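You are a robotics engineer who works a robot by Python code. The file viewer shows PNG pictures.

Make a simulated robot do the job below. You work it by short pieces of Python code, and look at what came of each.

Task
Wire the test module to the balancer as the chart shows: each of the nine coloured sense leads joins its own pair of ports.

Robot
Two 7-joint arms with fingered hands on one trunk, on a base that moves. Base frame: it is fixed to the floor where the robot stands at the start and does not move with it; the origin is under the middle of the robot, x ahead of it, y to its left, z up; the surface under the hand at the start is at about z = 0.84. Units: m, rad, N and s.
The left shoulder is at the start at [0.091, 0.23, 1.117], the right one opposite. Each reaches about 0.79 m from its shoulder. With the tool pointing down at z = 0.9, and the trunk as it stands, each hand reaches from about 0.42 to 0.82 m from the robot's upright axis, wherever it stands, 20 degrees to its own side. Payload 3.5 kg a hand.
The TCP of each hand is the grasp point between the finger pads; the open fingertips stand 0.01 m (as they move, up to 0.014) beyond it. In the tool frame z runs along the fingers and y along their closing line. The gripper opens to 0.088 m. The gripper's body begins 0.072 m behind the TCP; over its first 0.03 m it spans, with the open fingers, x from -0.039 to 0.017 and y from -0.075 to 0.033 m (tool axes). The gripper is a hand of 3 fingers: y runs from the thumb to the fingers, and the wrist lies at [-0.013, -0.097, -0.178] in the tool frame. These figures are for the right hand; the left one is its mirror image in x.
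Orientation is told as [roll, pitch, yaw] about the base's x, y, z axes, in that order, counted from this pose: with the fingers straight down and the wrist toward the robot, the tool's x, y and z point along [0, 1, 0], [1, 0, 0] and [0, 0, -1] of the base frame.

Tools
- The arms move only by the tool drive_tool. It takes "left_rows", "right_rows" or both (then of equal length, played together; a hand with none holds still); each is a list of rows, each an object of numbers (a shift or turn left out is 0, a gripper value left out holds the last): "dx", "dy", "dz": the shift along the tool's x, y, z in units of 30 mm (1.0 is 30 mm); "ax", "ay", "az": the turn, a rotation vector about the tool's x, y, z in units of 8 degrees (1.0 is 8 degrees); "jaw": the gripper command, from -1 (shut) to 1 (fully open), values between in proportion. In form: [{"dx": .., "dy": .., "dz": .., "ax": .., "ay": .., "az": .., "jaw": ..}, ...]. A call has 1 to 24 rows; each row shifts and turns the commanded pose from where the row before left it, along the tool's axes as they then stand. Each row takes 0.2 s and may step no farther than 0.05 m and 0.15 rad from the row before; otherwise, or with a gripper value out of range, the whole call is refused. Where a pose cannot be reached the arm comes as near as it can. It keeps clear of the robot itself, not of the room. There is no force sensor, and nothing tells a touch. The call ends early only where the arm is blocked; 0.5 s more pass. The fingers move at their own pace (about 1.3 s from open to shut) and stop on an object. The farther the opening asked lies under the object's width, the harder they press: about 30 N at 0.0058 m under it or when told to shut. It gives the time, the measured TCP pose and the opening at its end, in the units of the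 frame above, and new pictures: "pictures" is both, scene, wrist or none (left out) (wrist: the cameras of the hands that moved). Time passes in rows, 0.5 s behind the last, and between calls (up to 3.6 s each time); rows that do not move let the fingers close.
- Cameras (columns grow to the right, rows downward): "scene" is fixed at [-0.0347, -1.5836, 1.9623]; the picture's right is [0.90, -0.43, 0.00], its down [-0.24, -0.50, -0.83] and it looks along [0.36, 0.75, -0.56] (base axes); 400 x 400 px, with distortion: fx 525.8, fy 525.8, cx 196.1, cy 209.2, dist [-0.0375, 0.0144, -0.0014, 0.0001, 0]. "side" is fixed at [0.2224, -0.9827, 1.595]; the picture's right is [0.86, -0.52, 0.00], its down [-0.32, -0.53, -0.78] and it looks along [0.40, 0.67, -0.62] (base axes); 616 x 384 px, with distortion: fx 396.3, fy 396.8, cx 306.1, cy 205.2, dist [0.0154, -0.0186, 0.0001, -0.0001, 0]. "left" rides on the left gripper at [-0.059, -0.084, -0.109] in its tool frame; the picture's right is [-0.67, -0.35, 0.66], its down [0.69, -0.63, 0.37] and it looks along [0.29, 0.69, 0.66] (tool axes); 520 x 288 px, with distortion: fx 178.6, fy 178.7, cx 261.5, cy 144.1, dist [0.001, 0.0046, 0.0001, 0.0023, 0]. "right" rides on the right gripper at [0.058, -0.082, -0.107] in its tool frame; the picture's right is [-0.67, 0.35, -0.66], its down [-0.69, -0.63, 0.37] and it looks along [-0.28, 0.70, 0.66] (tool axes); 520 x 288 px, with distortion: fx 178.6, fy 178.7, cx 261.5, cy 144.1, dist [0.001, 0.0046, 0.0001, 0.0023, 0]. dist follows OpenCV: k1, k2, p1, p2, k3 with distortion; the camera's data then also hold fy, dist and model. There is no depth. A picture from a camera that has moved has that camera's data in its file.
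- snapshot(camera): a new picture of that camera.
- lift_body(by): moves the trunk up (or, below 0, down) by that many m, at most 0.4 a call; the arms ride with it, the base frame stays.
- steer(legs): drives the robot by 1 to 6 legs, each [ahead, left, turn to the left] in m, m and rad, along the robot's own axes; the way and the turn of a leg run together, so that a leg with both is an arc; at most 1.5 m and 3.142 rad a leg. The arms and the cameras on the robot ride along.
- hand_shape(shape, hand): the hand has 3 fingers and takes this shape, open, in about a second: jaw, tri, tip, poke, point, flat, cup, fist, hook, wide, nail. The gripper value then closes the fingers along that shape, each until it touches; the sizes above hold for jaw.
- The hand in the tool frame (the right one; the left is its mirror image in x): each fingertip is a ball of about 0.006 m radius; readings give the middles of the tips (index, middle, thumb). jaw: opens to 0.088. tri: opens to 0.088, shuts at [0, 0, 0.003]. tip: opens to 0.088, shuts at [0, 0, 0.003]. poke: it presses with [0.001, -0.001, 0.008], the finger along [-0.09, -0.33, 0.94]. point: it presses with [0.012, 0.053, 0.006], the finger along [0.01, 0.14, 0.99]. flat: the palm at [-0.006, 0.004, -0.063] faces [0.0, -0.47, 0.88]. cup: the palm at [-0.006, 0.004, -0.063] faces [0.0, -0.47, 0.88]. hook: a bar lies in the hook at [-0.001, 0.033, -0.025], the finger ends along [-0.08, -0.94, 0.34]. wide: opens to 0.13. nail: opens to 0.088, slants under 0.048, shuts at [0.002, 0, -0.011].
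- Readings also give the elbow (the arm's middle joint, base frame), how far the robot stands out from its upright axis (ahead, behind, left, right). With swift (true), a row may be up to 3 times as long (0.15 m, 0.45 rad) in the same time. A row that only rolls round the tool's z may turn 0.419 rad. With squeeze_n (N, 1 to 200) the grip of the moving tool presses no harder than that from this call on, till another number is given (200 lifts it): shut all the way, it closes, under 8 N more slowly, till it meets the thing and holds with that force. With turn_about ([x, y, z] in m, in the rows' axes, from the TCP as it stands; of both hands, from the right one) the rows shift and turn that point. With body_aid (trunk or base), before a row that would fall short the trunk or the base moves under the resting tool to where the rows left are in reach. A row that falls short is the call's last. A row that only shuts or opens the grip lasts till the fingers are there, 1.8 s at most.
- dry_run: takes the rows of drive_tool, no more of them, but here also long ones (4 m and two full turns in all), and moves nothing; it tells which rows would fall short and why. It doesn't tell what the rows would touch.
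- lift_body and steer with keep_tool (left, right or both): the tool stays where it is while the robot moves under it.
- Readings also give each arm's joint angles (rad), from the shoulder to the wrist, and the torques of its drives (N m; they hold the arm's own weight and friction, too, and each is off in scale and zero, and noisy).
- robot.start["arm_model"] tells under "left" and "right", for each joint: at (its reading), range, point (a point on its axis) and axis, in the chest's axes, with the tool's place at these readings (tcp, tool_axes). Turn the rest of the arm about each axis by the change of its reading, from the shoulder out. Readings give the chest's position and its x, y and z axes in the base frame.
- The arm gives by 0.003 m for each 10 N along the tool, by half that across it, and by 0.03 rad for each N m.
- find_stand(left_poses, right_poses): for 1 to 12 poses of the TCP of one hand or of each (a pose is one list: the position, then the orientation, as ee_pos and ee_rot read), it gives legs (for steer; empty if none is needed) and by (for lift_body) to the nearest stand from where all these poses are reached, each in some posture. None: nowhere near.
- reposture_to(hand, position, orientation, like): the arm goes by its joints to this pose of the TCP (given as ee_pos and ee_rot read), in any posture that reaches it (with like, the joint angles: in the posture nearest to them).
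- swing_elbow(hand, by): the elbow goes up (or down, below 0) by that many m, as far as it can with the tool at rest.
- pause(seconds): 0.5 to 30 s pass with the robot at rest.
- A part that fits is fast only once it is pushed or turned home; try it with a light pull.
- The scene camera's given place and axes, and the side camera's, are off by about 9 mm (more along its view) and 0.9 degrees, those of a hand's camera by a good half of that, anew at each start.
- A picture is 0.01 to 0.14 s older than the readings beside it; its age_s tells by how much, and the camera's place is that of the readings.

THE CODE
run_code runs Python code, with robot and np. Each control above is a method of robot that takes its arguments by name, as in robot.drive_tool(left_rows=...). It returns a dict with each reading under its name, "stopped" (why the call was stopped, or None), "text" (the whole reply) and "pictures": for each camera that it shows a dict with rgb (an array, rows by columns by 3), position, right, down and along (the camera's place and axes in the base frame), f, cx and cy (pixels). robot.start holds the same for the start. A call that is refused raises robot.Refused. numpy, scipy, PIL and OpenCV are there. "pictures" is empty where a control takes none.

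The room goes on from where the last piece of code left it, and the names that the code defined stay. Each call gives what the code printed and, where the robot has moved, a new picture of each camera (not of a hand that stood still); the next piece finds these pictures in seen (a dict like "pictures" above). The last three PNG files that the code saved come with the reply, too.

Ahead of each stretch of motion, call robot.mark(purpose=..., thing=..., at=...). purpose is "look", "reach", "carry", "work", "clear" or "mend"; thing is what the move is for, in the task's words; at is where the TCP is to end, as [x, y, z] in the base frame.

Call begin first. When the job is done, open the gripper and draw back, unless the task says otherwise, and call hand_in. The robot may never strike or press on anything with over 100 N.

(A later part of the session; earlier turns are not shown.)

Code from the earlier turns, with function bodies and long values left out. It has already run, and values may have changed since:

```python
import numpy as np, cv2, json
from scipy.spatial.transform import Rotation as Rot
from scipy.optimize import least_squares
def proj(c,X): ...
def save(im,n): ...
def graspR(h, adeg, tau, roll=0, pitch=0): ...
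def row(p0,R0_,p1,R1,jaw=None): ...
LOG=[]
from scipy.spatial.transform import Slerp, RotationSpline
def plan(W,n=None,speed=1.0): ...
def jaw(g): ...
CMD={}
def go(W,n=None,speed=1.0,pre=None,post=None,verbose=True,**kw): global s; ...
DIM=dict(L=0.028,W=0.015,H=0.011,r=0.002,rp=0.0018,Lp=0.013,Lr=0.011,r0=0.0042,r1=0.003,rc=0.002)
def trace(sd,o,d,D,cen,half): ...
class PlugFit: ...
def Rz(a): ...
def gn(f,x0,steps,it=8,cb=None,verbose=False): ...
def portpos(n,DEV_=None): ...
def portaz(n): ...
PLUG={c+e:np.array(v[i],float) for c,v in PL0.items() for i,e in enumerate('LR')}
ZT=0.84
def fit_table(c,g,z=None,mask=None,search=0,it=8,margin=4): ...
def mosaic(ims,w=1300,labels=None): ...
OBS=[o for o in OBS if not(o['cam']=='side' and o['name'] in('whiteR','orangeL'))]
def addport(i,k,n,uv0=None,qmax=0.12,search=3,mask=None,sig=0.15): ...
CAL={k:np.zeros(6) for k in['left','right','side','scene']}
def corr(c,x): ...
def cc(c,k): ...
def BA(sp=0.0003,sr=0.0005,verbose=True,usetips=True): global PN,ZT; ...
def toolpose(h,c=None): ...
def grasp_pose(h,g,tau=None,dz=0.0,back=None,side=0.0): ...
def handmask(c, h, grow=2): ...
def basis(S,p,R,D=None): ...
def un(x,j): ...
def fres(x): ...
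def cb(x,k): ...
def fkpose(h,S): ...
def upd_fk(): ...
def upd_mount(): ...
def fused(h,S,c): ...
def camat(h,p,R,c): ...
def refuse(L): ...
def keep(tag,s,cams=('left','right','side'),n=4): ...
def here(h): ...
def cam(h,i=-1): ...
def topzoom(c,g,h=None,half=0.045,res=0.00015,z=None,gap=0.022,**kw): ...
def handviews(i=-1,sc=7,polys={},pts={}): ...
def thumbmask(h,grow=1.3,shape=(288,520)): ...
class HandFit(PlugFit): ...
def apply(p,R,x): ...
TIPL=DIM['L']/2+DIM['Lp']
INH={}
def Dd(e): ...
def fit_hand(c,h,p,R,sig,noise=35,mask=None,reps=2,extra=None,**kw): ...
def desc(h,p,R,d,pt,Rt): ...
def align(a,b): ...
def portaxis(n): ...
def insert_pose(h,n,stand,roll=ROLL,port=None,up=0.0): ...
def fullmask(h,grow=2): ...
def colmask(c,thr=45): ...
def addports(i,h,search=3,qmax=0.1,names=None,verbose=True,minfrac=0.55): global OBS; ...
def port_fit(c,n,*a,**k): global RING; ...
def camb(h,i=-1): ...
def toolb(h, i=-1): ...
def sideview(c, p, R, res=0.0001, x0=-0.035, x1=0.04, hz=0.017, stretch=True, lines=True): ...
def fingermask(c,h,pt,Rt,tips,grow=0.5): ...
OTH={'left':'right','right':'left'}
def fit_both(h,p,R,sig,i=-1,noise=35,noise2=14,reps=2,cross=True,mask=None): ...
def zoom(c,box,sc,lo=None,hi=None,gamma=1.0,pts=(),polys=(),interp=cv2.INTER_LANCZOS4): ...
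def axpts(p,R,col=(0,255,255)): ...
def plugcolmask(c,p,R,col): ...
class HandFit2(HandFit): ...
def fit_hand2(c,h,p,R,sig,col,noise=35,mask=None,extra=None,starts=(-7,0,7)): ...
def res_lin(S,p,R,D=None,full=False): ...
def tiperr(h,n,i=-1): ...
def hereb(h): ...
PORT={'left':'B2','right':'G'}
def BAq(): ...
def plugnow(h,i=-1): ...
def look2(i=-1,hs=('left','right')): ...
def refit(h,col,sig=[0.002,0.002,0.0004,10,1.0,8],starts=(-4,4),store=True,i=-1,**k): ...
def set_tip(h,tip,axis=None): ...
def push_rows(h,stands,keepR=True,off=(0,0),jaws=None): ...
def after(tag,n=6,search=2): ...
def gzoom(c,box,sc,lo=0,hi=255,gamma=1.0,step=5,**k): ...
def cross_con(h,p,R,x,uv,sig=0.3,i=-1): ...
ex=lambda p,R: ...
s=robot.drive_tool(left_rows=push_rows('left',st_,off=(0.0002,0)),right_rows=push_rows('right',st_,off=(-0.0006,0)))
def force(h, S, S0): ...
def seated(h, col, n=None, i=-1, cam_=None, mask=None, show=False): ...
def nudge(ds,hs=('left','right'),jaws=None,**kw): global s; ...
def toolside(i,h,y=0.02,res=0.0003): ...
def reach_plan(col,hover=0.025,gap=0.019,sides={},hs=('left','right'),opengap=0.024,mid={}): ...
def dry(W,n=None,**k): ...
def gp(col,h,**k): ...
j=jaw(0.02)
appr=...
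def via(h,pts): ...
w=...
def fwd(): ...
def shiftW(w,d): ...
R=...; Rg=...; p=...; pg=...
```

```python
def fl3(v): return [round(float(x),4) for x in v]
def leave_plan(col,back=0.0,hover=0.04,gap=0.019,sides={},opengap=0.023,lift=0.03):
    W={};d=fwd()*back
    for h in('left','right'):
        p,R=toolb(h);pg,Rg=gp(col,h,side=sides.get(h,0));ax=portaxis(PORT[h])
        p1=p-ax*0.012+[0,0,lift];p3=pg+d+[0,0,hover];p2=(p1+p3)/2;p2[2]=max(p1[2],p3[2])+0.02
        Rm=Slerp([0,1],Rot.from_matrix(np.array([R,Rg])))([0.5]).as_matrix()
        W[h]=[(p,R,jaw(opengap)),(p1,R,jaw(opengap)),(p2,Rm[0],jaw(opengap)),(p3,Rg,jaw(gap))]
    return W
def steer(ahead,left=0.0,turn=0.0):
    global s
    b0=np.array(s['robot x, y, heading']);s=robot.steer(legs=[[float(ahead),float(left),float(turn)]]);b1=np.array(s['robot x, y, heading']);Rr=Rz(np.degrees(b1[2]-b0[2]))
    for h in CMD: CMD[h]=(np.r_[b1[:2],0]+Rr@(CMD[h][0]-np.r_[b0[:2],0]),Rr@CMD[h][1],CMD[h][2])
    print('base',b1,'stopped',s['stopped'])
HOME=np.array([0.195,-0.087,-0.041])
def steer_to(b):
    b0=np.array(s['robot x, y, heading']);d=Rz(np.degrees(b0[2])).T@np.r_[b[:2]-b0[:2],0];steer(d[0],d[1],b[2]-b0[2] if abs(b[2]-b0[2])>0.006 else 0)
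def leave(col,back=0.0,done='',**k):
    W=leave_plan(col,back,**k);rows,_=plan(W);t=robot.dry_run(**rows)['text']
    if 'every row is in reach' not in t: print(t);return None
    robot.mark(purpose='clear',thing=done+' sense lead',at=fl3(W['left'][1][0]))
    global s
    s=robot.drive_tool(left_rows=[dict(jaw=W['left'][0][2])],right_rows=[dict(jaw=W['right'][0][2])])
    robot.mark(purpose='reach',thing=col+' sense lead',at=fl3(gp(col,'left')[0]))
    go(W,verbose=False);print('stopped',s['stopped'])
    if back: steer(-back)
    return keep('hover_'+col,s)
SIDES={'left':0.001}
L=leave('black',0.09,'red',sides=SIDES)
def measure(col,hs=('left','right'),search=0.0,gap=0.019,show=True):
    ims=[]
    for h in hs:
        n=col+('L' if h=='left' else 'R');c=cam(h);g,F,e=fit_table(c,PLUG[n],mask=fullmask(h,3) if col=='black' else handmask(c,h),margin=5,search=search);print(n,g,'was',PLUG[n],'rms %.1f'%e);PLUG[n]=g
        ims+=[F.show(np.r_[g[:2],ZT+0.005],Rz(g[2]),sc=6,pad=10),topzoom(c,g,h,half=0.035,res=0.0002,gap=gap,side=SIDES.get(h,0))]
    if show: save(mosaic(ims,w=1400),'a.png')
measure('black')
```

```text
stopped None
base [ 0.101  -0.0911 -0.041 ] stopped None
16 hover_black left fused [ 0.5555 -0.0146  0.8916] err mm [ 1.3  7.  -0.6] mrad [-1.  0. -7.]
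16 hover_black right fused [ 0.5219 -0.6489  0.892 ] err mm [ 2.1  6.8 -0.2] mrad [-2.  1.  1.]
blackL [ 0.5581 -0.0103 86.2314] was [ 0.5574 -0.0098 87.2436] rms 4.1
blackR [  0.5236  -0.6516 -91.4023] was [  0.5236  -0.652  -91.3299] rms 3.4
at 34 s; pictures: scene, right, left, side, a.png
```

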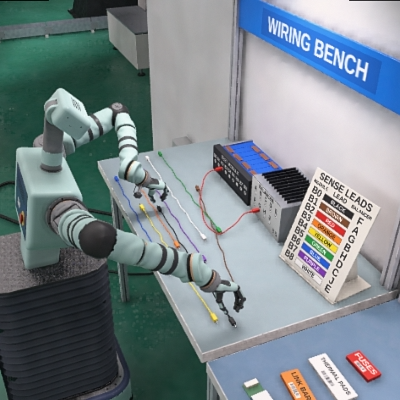

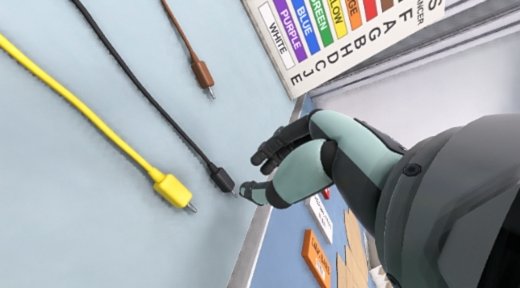

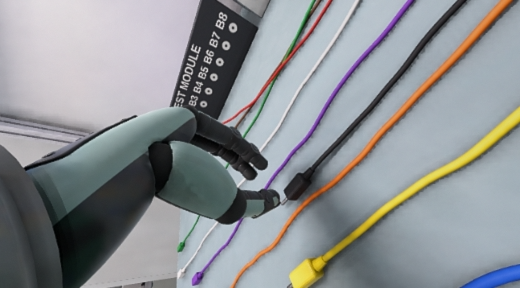

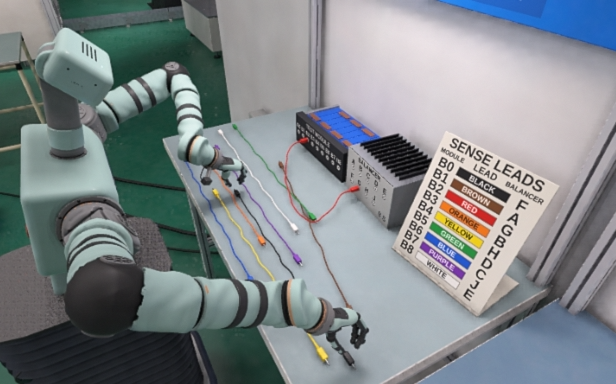

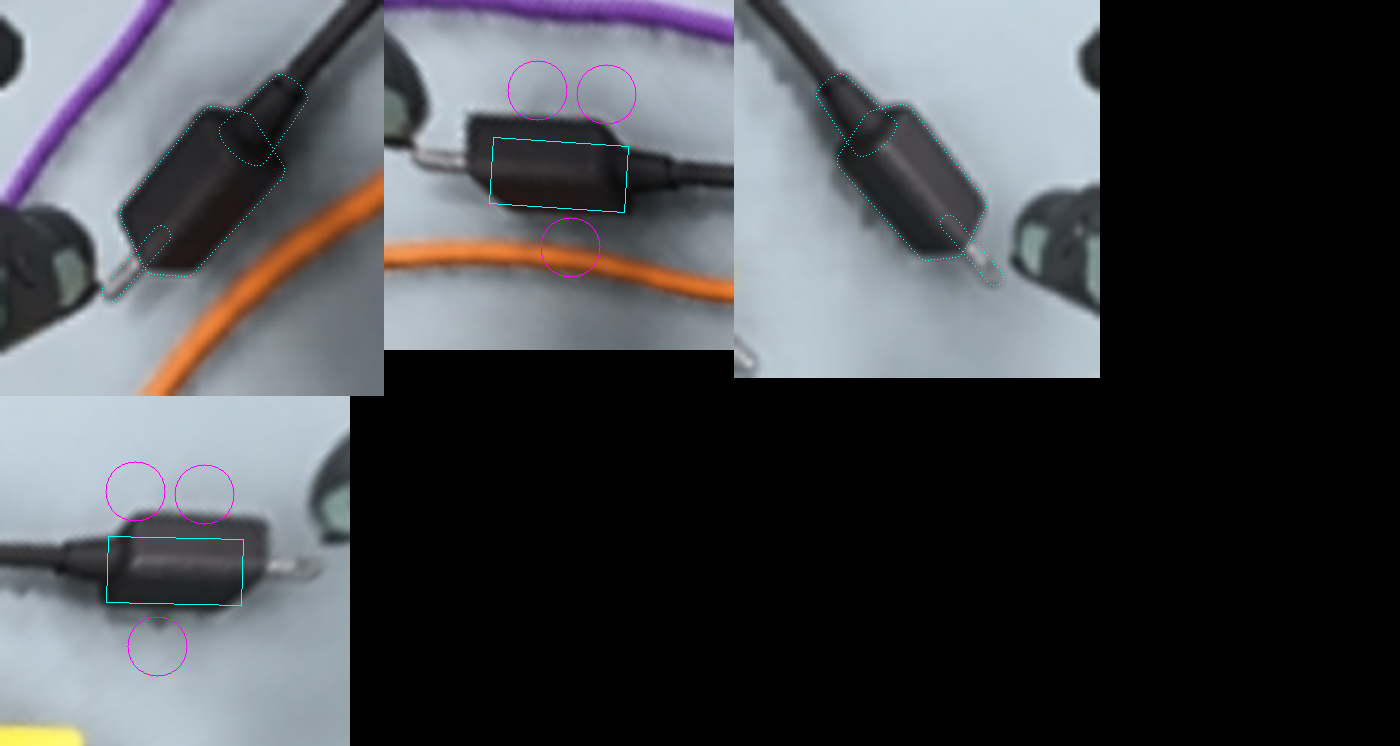

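```python
print(s['chest position'],s['robot x, y, heading'],LOG[15]['s']['chest position'],LOG[15]['s']['robot x, y, heading'])
def descend(col,n=5,dz=0.0003,hs=('left','right')):
    W={}
    for h in hs:
        p,R=gp(col,h,dz=dz,side=SIDES.get(h,0));p0,R0_,j=here(h);W[h]=[(p0,R0_,j),(p+[0,0,min(0.015,(p0[2]-p[2])/2)],R,j),(p,R,j)]
    go(W,n=n,verbose=False);L=keep('down_'+col,s)
    for h in hs:
        p,R=L['tool'][h];n_=col+('L' if h=='left' else 'R');c=cam(h)
        g,F,e=fit_table(c,PLUG[n_],mask=fullmask(h,2)&~plugzone(c,PLUG[n_],h) if col=='black' else handmask(c,h),margin=4)
        print(h,'tips above bench',(((p+np.array(s[h+'_fingertips'])@R.T)[:,2]-0.006-ZT)*1000).round(1),'gap',s[h+'_finger_gap'],'plug',g,'TCP in plug frame mm',(Rz(PLUG[n_][2]).T@(p-np.r_[PLUG[n_][:2],ZT])*1000).round(1),'F',force(h,s,LOG[-2]['s']).round(0))
    save(handviews(sc=5),'a.png')
def plugzone(c,g,h):
    m=np.zeros((288,520),np.uint8);cv2.fillPoly(m,[np.array([[262,150],[290,150],[290,186],[268,186],[266,172]]) if h=='left' else np.array([[232,150],[248,150],[253,172],[256,180],[232,180]])],1);return m>0
descend('black')
```

```text
[0.1368, -0.0902, 1.0941] [0.101, -0.0911, -0.041] [0.2294, -0.093, 1.094] [0.195, -0.0871, -0.041]
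17 down_black left fused [ 0.558  -0.0147  0.853 ] err mm [-0.8 -0.4  0.5] mrad [1. 2. 1.]
17 down_black right fused [ 0.525  -0.6484  0.853 ] err mm [ 1.3 -0.8  0.5] mrad [-2.  1.  3.]
left tips above bench [0.4 4.7 1.8] gap 0.0186 plug [ 0.5575 -0.0095 86.9577] TCP in plug frame mm [-4.5 -0.2 10.5] F [-1.  2. -3.]
right tips above bench [1.2 5.7 2.1] gap 0.0204 plug [  0.5241  -0.6515 -90.1707] TCP in plug frame mm [-3.3  1.3 10.5] F [-1.  0.  1.]
at 35 s; pictures: scene, right, left, side, a.png
```

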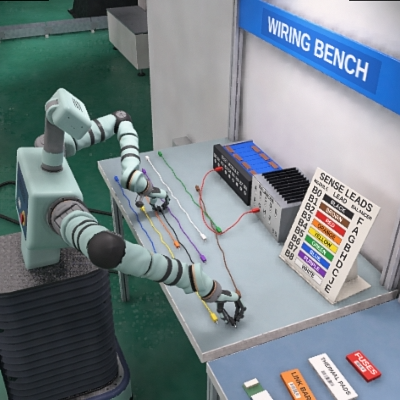

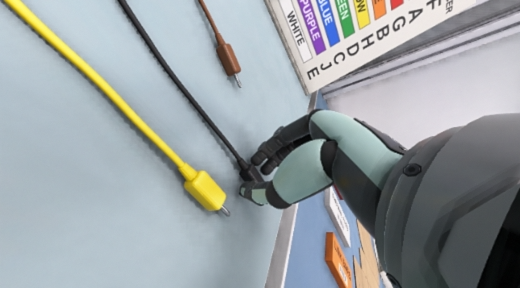

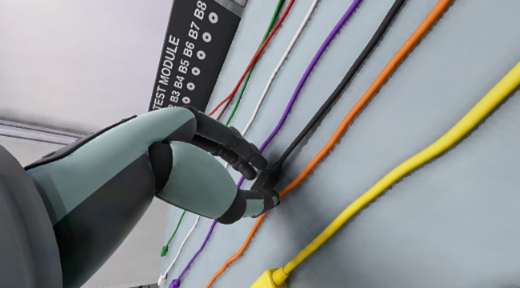

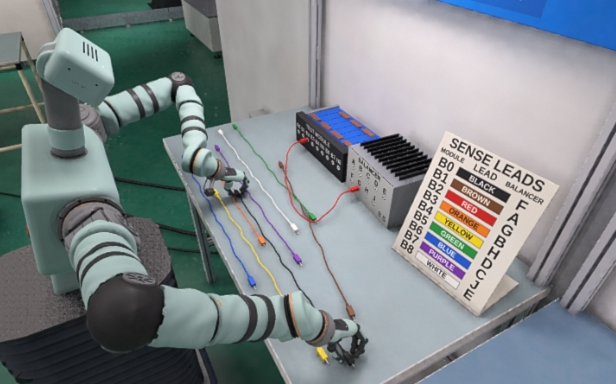

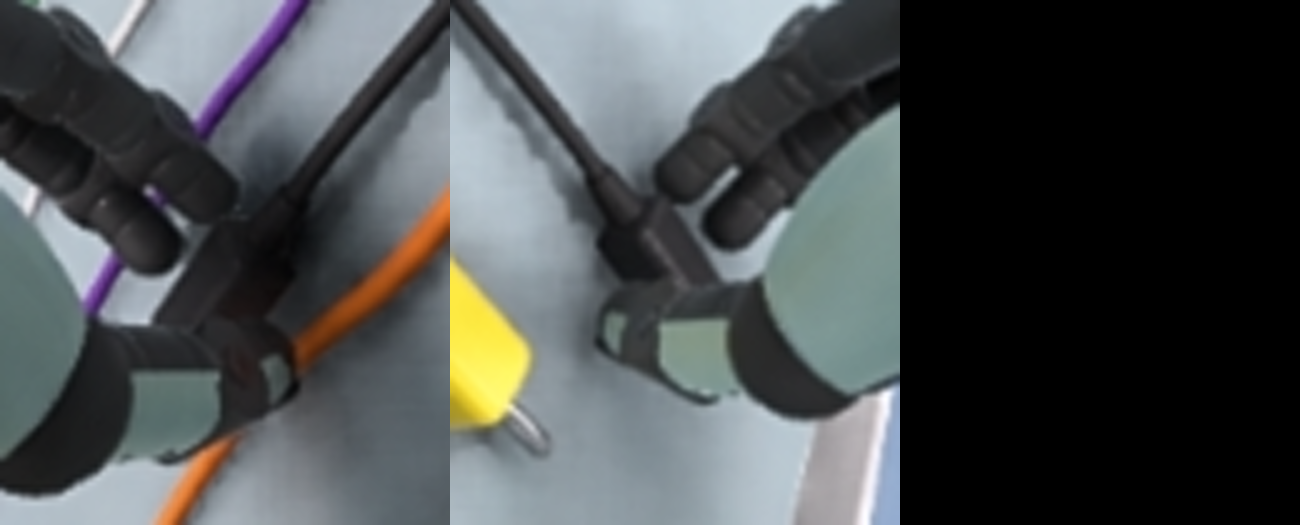

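```python
def close(col,sq=16,trim={},hs=('left','right')):
    global s
    rows={}
    for h in hs:
        p,R,j=here(h);q=p+np.array(trim.get(h,[0,0,0]));rows[h+'_rows']=[row(p,R,q,R,-1)] if False else [row(p,R,q,R,j-0.07),dict(jaw=-1)];CMD[h]=(q,R,-1)
    s=robot.drive_tool(**rows,squeeze_n=sq);L=keep('shut_'+col,s,n=8);ims=[]
    for h in hs:
        n=col+('L' if h=='left' else 'R');pt,Rt=toolb(h);print(h,'gap',s[h+'_finger_gap'],s[h+'_fingertips'])
        p0=np.r_[PLUG[n][:2],ZT+0.0056];R0p=Rz(PLUG[n][2]);y=Rt[:,1]*[1,1,0];tp=np.array(s[h+'_fingertips']);mid=((tp[0,1]+tp[1,1])/2+tp[2,1])/2-0.0004
        p0=p0+y*(mid-Rt[:,1]@(p0-pt))
        p,R,d=fit_hand2(camb(h),h,p0,R0p,[0.001,0.001,0.0003,10,0.5,3],col,starts=(0,),mask=thumbmask(h)|extra_mask(h,col));desc(h,p,R,d,pt,Rt);INH[h]=(Rt.T@(p-pt),Rt.T@R);INH0[h]=INH[h]
        ims.append(zoom(camb(h),(238,148,294,208) if h=='left' else (228,148,284,208),8,0,190,0.75,pts=axpts(p,R),polys=plugwire(p,R)))
    save(mosaic(ims),'a.png')
INH0={}
def plugwire(p,R,col=(0,255,255)):
    a,b,c_=DIM['L']/2-.0006,DIM['W']/2-.0006,DIM['H']/2-.0006;f=lambda X:np.array(X)@R.T+p
    return [(f([[x,-b,-c_],[x,b,-c_],[x,b,c_],[x,-b,c_],[x,-b,-c_]]),col) for x in(-a,)]+[(f([[-a,y,z],[a,y,z]]),col) for y,z in([(-b,c_),(b,-c_),(b,c_),(-b,-c_)])]
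def extra_mask(h,col): return np.zeros((288,520),bool)
close('black',trim={'left':[0,0.0003,-0.0005],'right':[-0.0008,0.0005,-0.001]})
```

```text
18 shut_black left fused [ 0.5571 -0.0149  0.8533] err mm [-1.  -0.4  0.8] mrad [-1.  1.  0.]
18 shut_black right fused [ 0.5232 -0.6467  0.8514] err mm [-1.   1.2 -0.6] mrad [ 0.  0. -0.]
left gap 0.0043 [[-0.0053, 0.0058, 0.0041], [0.0084, 0.0073, 0.0036], [0.0003, -0.0147, 0.0024]]
left x [ 0.16  1.85 -0.11  0.5   0.    0.79  0.53] tipsd [0.68 0.89 0.36] rms 2.6 in tool [ 3.4 -6.3  6. ] [ 0.966 -0.012  0.258] tip [29.9 -6.6 13. ]
right gap 0.0116 [[0.0047, 0.0101, 0.0022], [-0.0099, 0.01, 0.0032], [-0.0003, -0.0094, 0.0016]]
right x [-0.76 -0.81 -0.13  2.53 -0.   -1.05 -0.01] tipsd [0.51 1.09 0.37] rms 2.7 in tool [-3.2 -0.9  4.3] [-0.965 -0.021  0.26 ] tip [-29.6  -1.5  11.5]
at 36 s; pictures: scene, right, left, side, a.png
```

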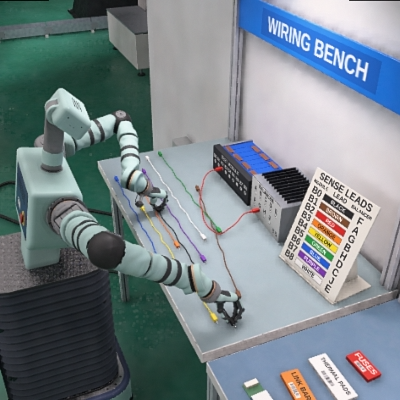

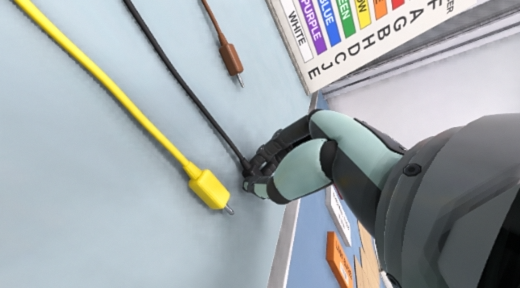

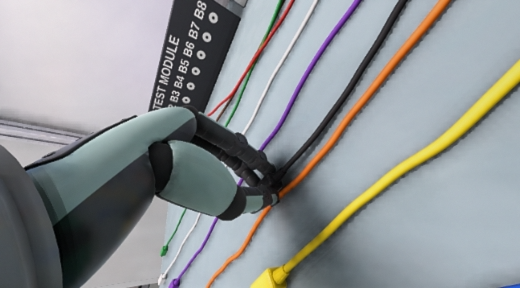

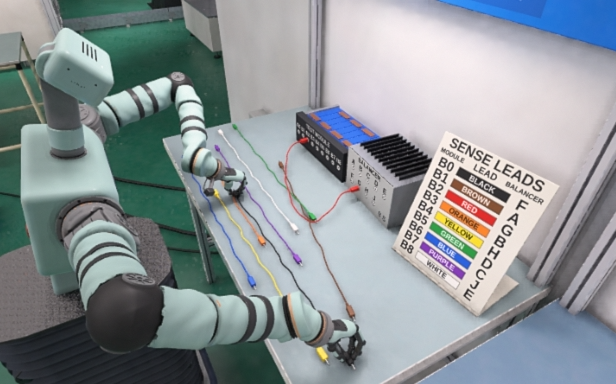

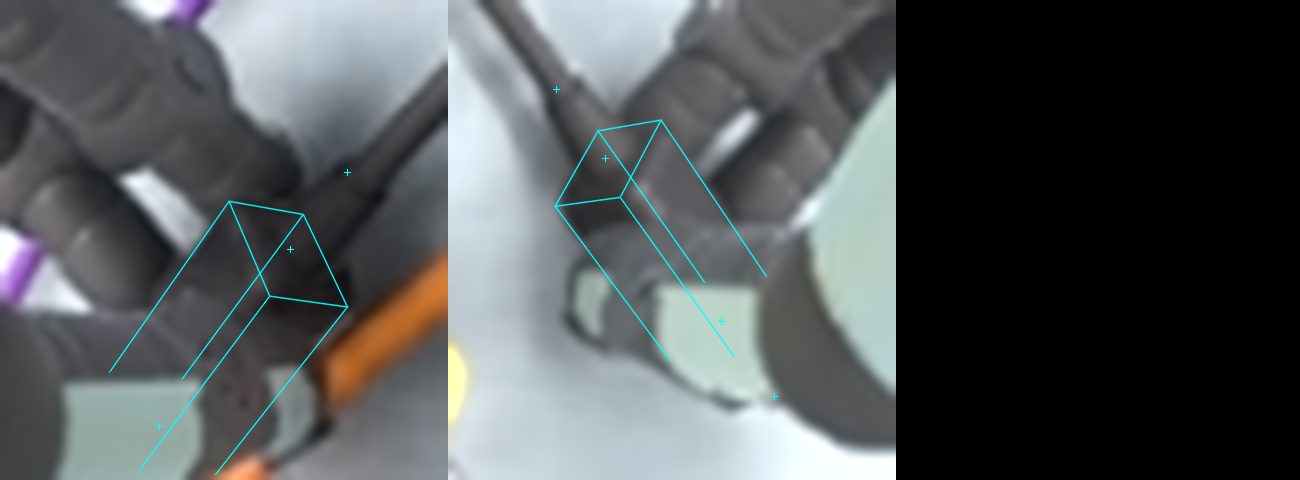

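```python
robot.mark(purpose='carry',thing='black sense lead to B0 and F',at=fl3(portpos('B0')-portaxis('B0')*0.035))
rows={}
for h in('left','right'):
    p,R,j=here(h);r_=[]
    for d in ([0.002,0,0.0012],[0.002,0,0.0012],[0.001,0,0.002],[0.001,0,0.005],[0.001,0,0.008]):
        q=p+np.array(d);r_.append(row(p,R,q,R,-1));p=q
    rows[h+'_rows']=r_;CMD[h]=(p,R,-1)
s=robot.drive_tool(**rows);L=keep('lift_black',s,n=10)
def inhand(col,hs=('left','right'),sig=[0.002,0.003,0.0004,10,0.7,6],starts=(-4,4),ref=None,name='a.png',cross=False):
    ims=[]
    for h in hs:
        pt,Rt=toolb(h);pc,Rc=(ref or INH0)[h];print(h,'gap',s[h+'_finger_gap'],s[h+'_fingertips'])
        p,R,d=fit_hand2(camb(h),h,pt+Rt@pc,Rt@Rc,sig,col,starts=starts,mask=thumbmask(h)|extra_mask(h,col));desc(h,p,R,d,pt,Rt);INH[h]=(Rt.T@(p-pt),Rt.T@R)
        ims.append(zoom(camb(h),(236,146,294,212) if h=='left' else (228,146,286,212),8,0,190,0.7,pts=axpts(p,R),polys=plugwire(p,R)))
        if cross: ims.append(sideview(camb(OTH[h]),p,R,res=0.0001))
    save(mosaic(ims),name)
pc,Rc=INH0['left'];INH0['left']=(pc+[0,0.004,0],Rc)
inhand('black')
```

```text
19 lift_black left fused [ 0.5646 -0.0134  0.8703] err mm [ 0.6  1.4 -0.4] mrad [ 1. -2. -0.]
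19 lift_black right fused [ 0.5302 -0.6467  0.8686] err mm [ 0.  -0.1 -0.2] mrad [-0. -1. -0.]
left gap 0.0031 [[-0.0091, 0.0041, 0.003], [0.0084, 0.0073, 0.0036], [0.001, -0.0153, 0.0042]]
left x [-1.12  3.28 -0.05  4.69  0.08  8.44  0.22] tipsd [0.73 1.13 0.5 ] rms 3.8 in tool [ 2.3 -5.6  5.5] [ 0.958 -0.158  0.239] tip [28.6 -9.9 12. ]
right gap 0.0107 [[0.0047, 0.0101, 0.0022], [-0.0092, 0.0101, 0.0026], [-0.0003, -0.0111, 0.0021]]
right x [-0.68 -1.23 -0.03  0.83 -0.02 -0.52 -0.17] tipsd [0.47 1.04 0.51] rms 3.0 in tool [-2.5 -2.1  4.2] [-0.965 -0.03   0.259] tip [-29.   -2.9  11.3]
at 38 s; pictures: scene, right, left, side, a.png
```

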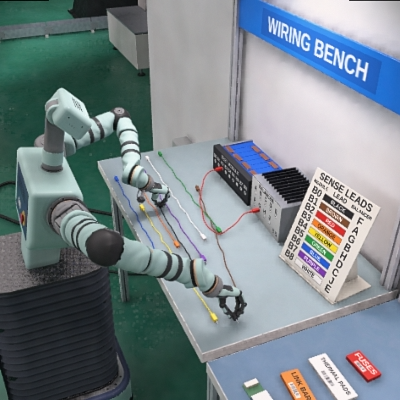

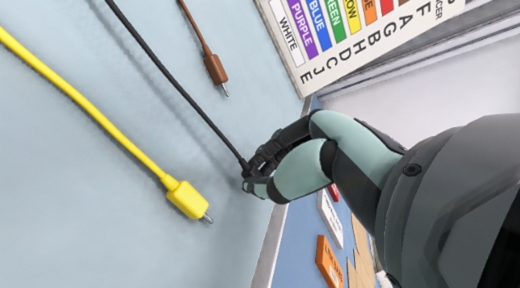

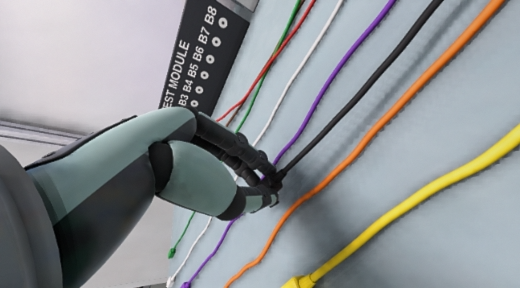

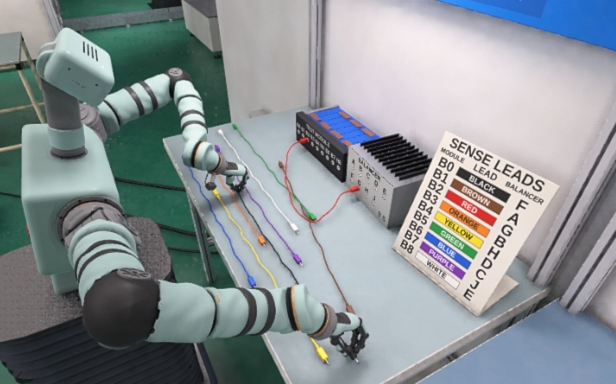

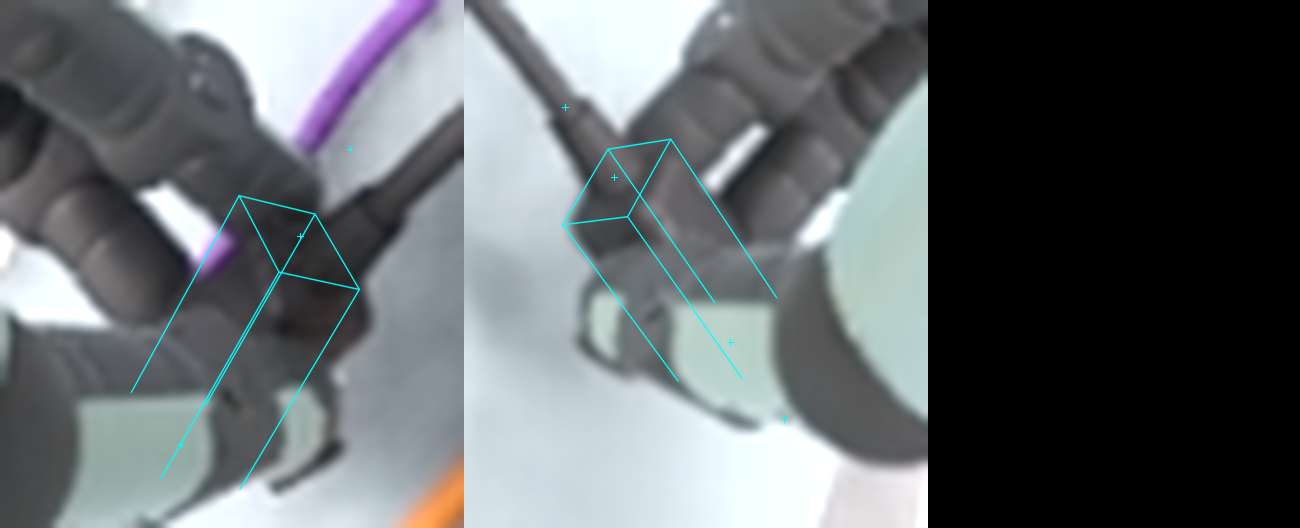

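```python
p,R,j=here('left');q=np.array([p[0]+0.006,p[1],0.8535])
robot.mark(purpose='mend',thing='black sense lead, left plug',at=fl3(q))
s=robot.drive_tool(left_rows=[row(p,R,p+(q-p)*[0.7,0,0.5],R,-1),row(p+(q-p)*[0.7,0,0.5],R,q,R,-1),dict(jaw=-1),dict(jaw=jaw(0.026))]);CMD['left']=(q,R,jaw(0.026))
L=keep('reset_black',s,n=8);print(s['left_fingertips'])
c=cam('left');m=np.zeros((288,520),np.uint8);cv2.fillPoly(m,[np.array([[200,186],[285,186],[285,230],[200,230]]),np.array([[200,110],[266,150],[262,165],[250,178],[200,178]])],1)
g,F,e=fit_table(c,[q[0]-0.004,q[1]+0.004,80],mask=m>0,margin=4,search=0.003);print(g,e)
save(mosaic([zoom(c,(236,146,300,212),8,0,190,0.7,polys=plugwire(np.r_[g[:2],ZT+0.005],Rz(g[2])),pts=axpts(np.r_[g[:2],ZT+0.005],Rz(g[2]))),topzoom(c,g,'left',half=0.04,res=0.00016,gap=0.026)]),'a.png')
```

```text
20 reset_black left fused [ 0.5717 -0.0142  0.8538] err mm [ 1.1 -0.8  0.3] mrad [-0. -1.  0.]
20 reset_black right fused [ 0.5302 -0.6469  0.8681] err mm [ 0.  -0.2 -0.7] mrad [-0. -0.  0.]
[[-0.0051, 0.0186, 0.0041], [0.009, 0.019, 0.003], [0.0007, -0.0201, 0.002]]
[ 0.5668 -0.0108 77.83  ] 2.79708621022814
at 40 s; pictures: scene, left, side, a.png
```

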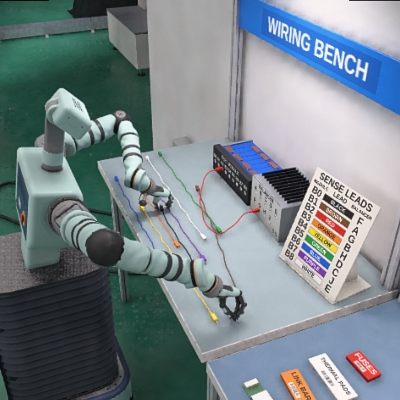

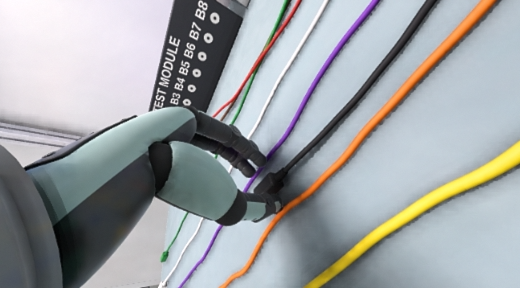

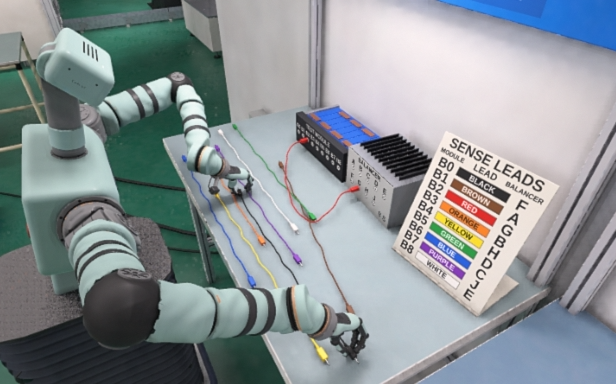

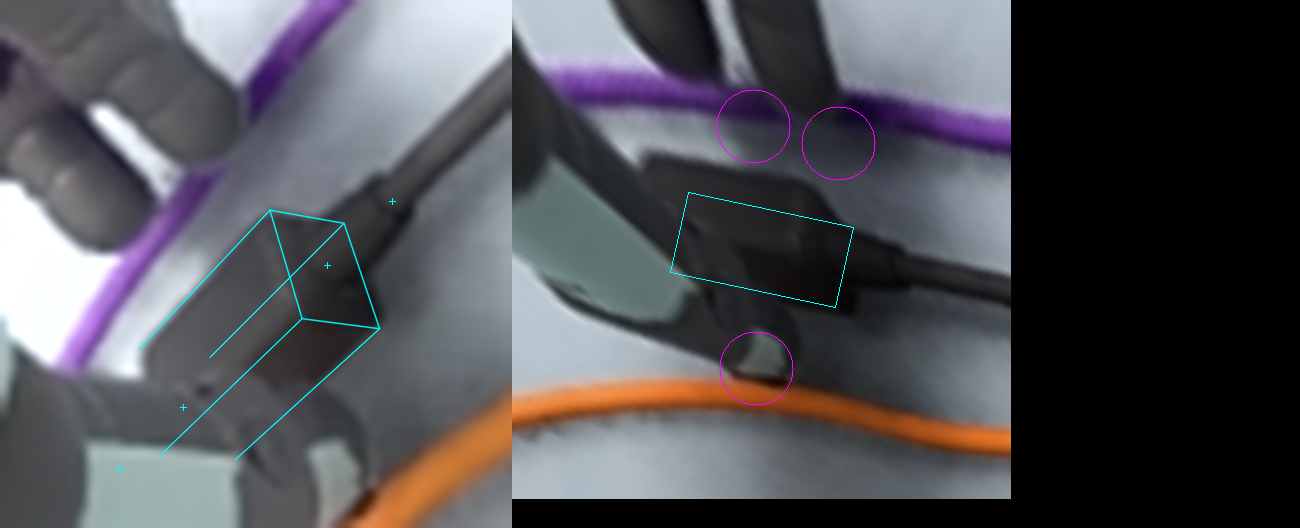

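```python
PLUG['blackL']=g;SIDES={}
p,R=gp('black','left',dz=0.0005,back=0.0035)
go({'left':[here('left'),(p,R,jaw(0.018))]},n=3,verbose=False);L=keep('down2_black',s)
pt,Rt=L['tool']['left'];print(s['left_fingertips'],(Rz(g[2]).T@(pt-np.r_[g[:2],ZT])*1000).round(1))
close('black',hs=('left',),trim={'left':(p-pt)*[0.7,0.7,0.5]})
```

```text
21 down2_black left fused [ 0.5656 -0.013   0.8523] err mm [-0.5  1.3 -0.3] mrad [ 3. -1. -3.]
21 down2_black right fused [ 0.5301 -0.6469  0.8681] err mm [-0.1 -0.3 -0.7] mrad [-0. -0.  0.]
[[-0.0054, 0.0158, 0.0045], [0.0093, 0.015, 0.0034], [-0.0004, -0.0166, 0.0035]] [-2.3  0.7  9.8]
22 shut_black left fused [ 0.5667 -0.0142  0.8524] err mm [ 0.8 -0.4 -0.1] mrad [-1. -1.  1.]
22 shut_black right fused [ 0.5302 -0.6469  0.8681] err mm [ 0.  -0.3 -0.7] mrad [-0. -0.  0.]
left gap 0.005 [[-0.0041, 0.0092, 0.0045], [0.0089, 0.01, 0.0034], [0.0006, -0.0103, 0.003]]
left x [-0.02  0.21 -0.02 -1.78  0.    0.46 -0.01] tipsd [0.72 1.4  0.38] rms 1.6 in tool [ 2.1 -1.   4.9] [ 0.965 -0.01   0.261] tip [28.6 -1.2 12.1]
at 42 s; pictures: scene, left, side, a.png
```

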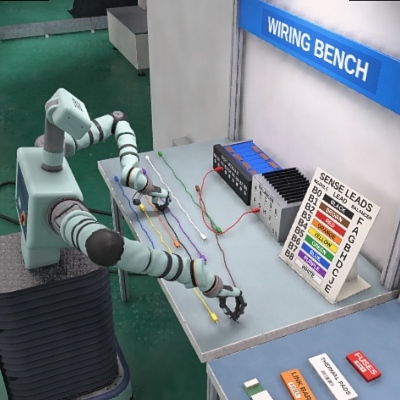

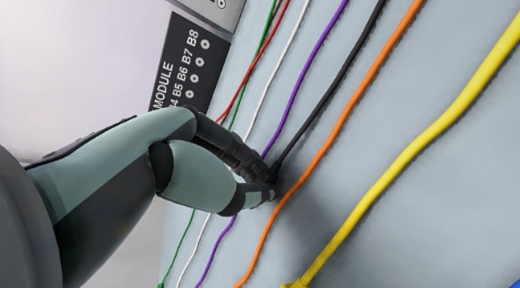

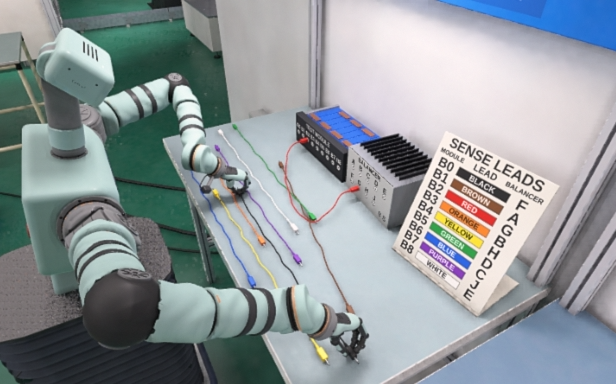

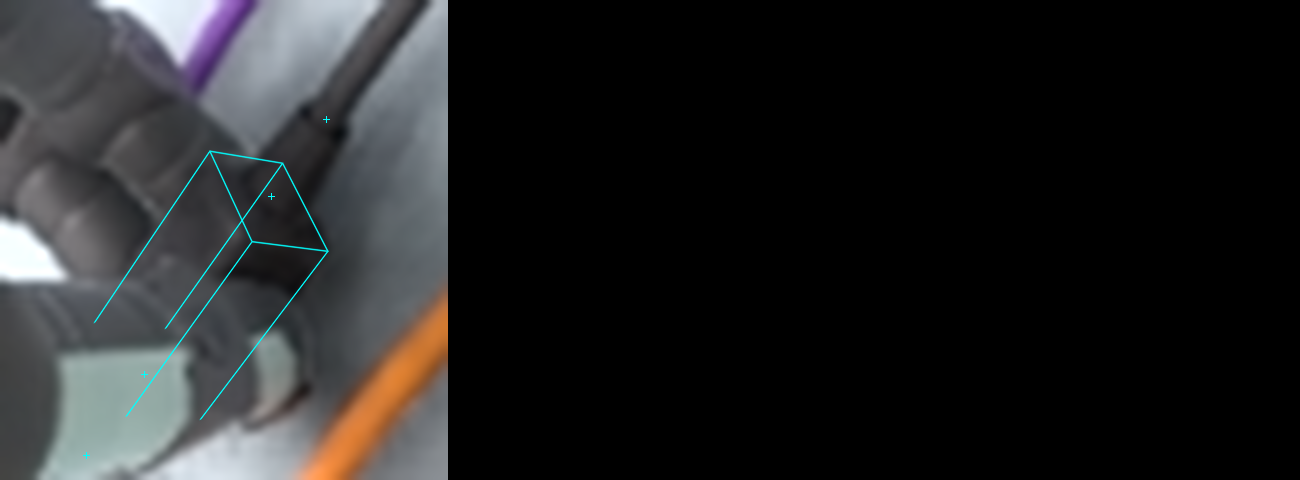

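```python
CHEST_HOME=np.array([0.229,-0.092])
def carry_plan(vias,back=0.0,stand=0.012,high=0.075):
    W={};d=fwd()*back
    for h in('left','right'):
        n=PORT[h];p,R,j=here(h);pf,Rf=insert_pose(h,n,stand);ax=portaxis(n);w=[(p,R,-1)]
        if p[2]<ZT+0.02: w.append((p+[0.001,0,0.018],R,-1))
        w+=[(*v,-1) for v in via(h,vias[h])]
        pre=pf-ax*0.02+[0,0,high]
        if back: w.append((pre-d,Rf,-1))
        else: w+=[(pf-ax*0.025+[0,0,0.015],Rf,-1),(pf,Rf,-1)]
        W[h]=w
    return W
def carry(col,vias,back=0.0,stand=0.012,high=0.075,left=0.0,speed=0.8):
    W=carry_plan(vias,back,stand,high)
    if left:
        for h in W: W[h][-1]=(W[h][-1][0]-Rz(90)@fwd()*left,*W[h][-1][1:])
    rows,_=plan(W,n=24);t=robot.dry_run(**rows)['text']
    if 'every row is in reach' not in t: print(t);return
    robot.mark(purpose='carry',thing='%s sense lead to %s and %s'%(col,PORT['left'],PORT['right']),at=fl3(insert_pose('left',PORT['left'],stand)[0]))
    go(W,speed=speed,verbose=False);print('stopped',s['stopped'])
    if back:
        steer(back,left);keep('fwd_'+col,s,('left','right'),n=1);W={}
        for h in('left','right'):
            pf,Rf=insert_pose(h,PORT[h],stand);p,R,_=here(h);W[h]=[(p,R,-1),(pf-portaxis(PORT[h])*0.008+[0,0,0.015],Rf,-1),(pf,Rf,-1)]
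        go(W,n=5,verbose=False)
    print('chest',s['chest position']);after('pre_'+col,n=10,search=3);global FREE;FREE=s
def BAq():
    # adjust only the newest views; the calibration and the ports stay
    i=len(LOG)-1
    for h in('left','right'):
        os_=[o for o in OBS if o['i']==i and o['cam']==h]
        if not os_: continue
        X=np.array([portpos(o['name']) for o in os_]);U=np.array([o['uv'] for o in os_]);sg=np.array([o['sig'] for o in os_])[:,None]
        f=lambda x:np.r_[((proj(corr(LOG[i]['pics'][h],CAL[h]+x/1000),X)-U)/sg).ravel(),x/[.5,.5,.5,1,1,1]]
        r=least_squares(f,np.zeros(6),loss='soft_l1',f_scale=2);PN[(i,h)]=r.x/1000
        if np.abs(r.fun[:-6]).max()>3: print('port residual',h,[(o['name'],e.round(1).tolist()) for o,e in zip(os_,r.fun[:-6].reshape(-1,2)*sg)])
PORT={'left':'B0','right':'F'}
carry('black',{'left':[(0.605,0.06,0.915,58)],'right':[(0.58,-0.45,0.93,-62)]},back=0.092,left=0.002)
inhand('black',cross=True)
for h in PORT: tiperr(h,PORT[h])
```

```text
stopped None
base [ 0.1886 -0.0898 -0.043 ] stopped None
23 fwd_black left fused [0.8298 0.1739 0.9668] err mm [ 2.5 -3.  -0.6] mrad [-6. -1.  1.]
23 fwd_black right fused [ 0.8128 -0.1763  0.9641] err mm [ 2.4 -3.1  3.5] mrad [ 3. -1. -2.]
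chest [0.2292, -0.0897, 1.0942]
24 pre_black left fused [0.8515 0.1732 0.8914] err mm [ 0.  -0.7 -1. ] mrad [ 2. -0. -2.]
24 pre_black right fused [ 0.8373 -0.1772  0.8857] err mm [ 2.1 -0.2  0.1] mrad [ 4.  0. -5.]
ports seen [('l', 'B6'), ('l', 'B7'), ('r', 'B3'), ('r', 'B4'), ('r', 'B5'), ('r', 'A'), ('r', 'B')]
left B0 tip along/left/up mm [-11.85  -0.74  -1.01] axis yaw/pitch deg [-0.1  0. ]
right F tip along/left/up mm [-9.68  0.82  0.46] axis yaw/pitch deg [-0.3 -0. ]
left gap 0.006 [[-0.0057, 0.0093, 0.0031], [0.0095, 0.0099, 0.0024], [0.0, -0.011, 0.004]]
left x [-1.26  1.25 -0.17 -3.71  0.02  0.73 -0.07] tipsd [0.52 0.86 0.49] rms 2.3 in tool [ 0.8 -2.2  4.7] [ 0.965 -0.023  0.261] tip [27.3 -2.8 11.9]
right gap 0.0103 [[0.0047, 0.0101, 0.0022], [-0.0092, 0.0101, 0.0026], [-0.0005, -0.0117, 0.0021]]
right x [ 0.17 -1.4  -0.03  0.06  0.02 -0.51 -0.2 ] tipsd [0.49 1.07 0.51] rms 2.4 in tool [-3.3 -2.3  4.4] [-0.965 -0.03   0.26 ] tip [-29.8  -3.1  11.5]
left B0 tip along/left/up mm [-13.11   0.86  -1.25] axis yaw/pitch deg [ 0.6 -0. ]
right F tip along/left/up mm [-8.83  0.67  0.43] axis yaw/pitch deg [-0.3 -0.1]
at 52 s; pictures: scene, right, left, side, a.png
```

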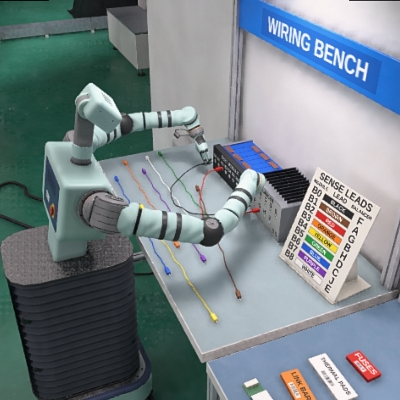

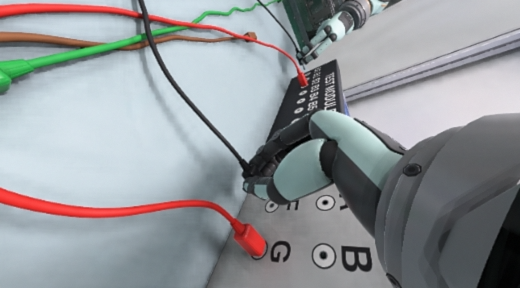

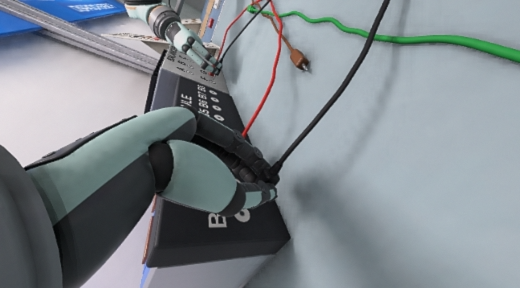

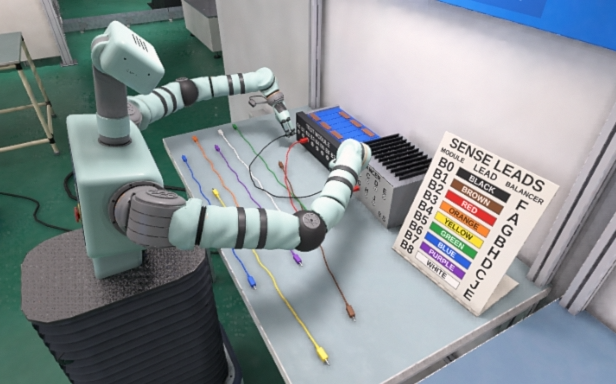

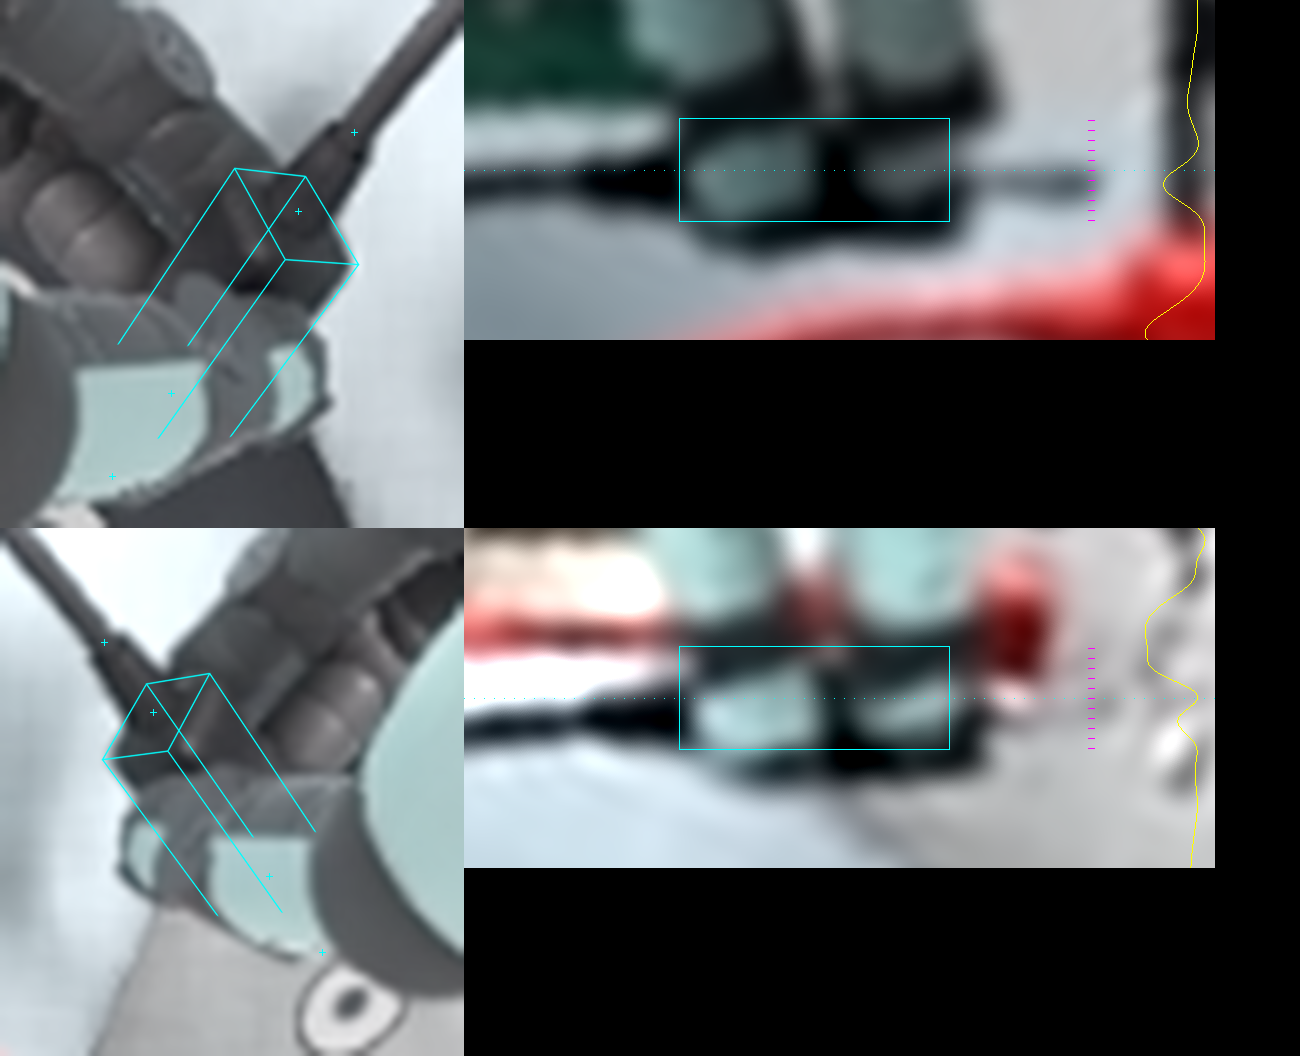

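```python
def reg(i=None):
    i=len(LOG)-1
    for h in('left','right'): addports(i,h,search=2,minfrac=0.3,verbose=False)
    BAq();print('ports',[(o['cam'][0],o['name'],(o['uv']-proj(camb(o['cam']),portpos(o['name']))).round(1).tolist()) for o in OBS if o['i']==i])
def with_cross(h,col,dpin,drel,spin=0.0004,srel=0.0006,sig=[0.002,0.003,0.001,10,2,6],tipuv=None):
    p0,R0_=plugnow(h);Z=np.array([0,0,1e-3]);c2=camb(OTH[h]);xp,xr=TIPL-0.005,-0.019
    u1=proj(c2,p0+R0_[:,0]*xp+Z*dpin);u2=proj(c2,p0+R0_[:,0]*xr+Z*drel);k=np.linalg.norm(proj(c2,p0+Z)-proj(c2,p0))*1000;c1=camb(h)
    ex=lambda p,R:np.r_[cross_con(h,p,R,xp,u1,spin*k),cross_con(h,p,R,xr,u2,srel*k),[] if tipuv is None else (proj(c1,p+R[:,0]*(TIPL-0.0015))-tipuv)/[0.35,0.8]]
    pt,Rt=toolb(h);p,R,d=fit_hand2(c1,h,p0,R0_,sig,col,starts=(0,),extra=ex,mask=thumbmask(h)|extra_mask(h,col));desc(h,p,R,d,pt,Rt);INH[h]=(Rt.T@(p-pt),Rt.T@R);tiperr(h,PORT[h])
reg()
with_cross('left','black',-1.0,-0.3);with_cross('right','black',-0.7,-1.2)
```

```text
ports [('l', 'B6', [0.1, -0.0]), ('l', 'B7', [-0.1, 0.0]), ('r', 'B3', [0.0, -0.0]), ('r', 'B4', [-0.1, -0.0]), ('r', 'B5', [0.0, -0.1]), ('r', 'A', [-0.0, 0.2]), ('r', 'B', [-0.0, -0.0])]
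left x [ 0.33 -0.5  -0.58 -0.64  0.8  -0.67 -0.05] tipsd [0.51 0.76 0.41] rms 2.2 in tool [ 1.  -1.7  5.4] [ 0.962 -0.011  0.274] tip [27.4 -2.  12.9]
left B0 tip along/left/up mm [-12.77  -0.05  -2.13] axis yaw/pitch deg [-0.1 -0.8]
right x [ 0.63  0.57 -0.76 -0.31 -0.37 -0.78 -0.19] tipsd [0.46 0.98 0.42] rms 2.5 in tool [-3.8 -1.8  5.3] [-0.967 -0.043  0.253] tip [-30.2  -2.9  12.2]
right F tip along/left/up mm [-8.2   0.89 -0.14] axis yaw/pitch deg [-1.1  0.3]
at 52 s; pictures: none, as the robot has not moved
```

```python
def ring(n,r):
    a=np.linspace(0,2*np.pi,40);return portpos(n)+r*(np.cos(a)[:,None]*Rz(portaz(n))[:,1]+np.sin(a)[:,None]*np.array([0,0,1]))
def ringview(sc=11):
    ims=[]
    for h in('left','right'):
        n=PORT[h];c=camb(h);u=proj(c,portpos(n));p,R=plugnow(h)
        ims.append(zoom(c,(u[0]-18,u[1]-22,u[0]+18,u[1]+14),sc,0,220,0.85,polys=[(ring(n,0.0082),(255,0,255)),(ring(n,0.0025),(255,0,255))],pts=axpts(p,R)))
    return mosaic(ims,w=820)
save(ringview(),'a.png')
```

```text
at 52 s; pictures: a.png
```

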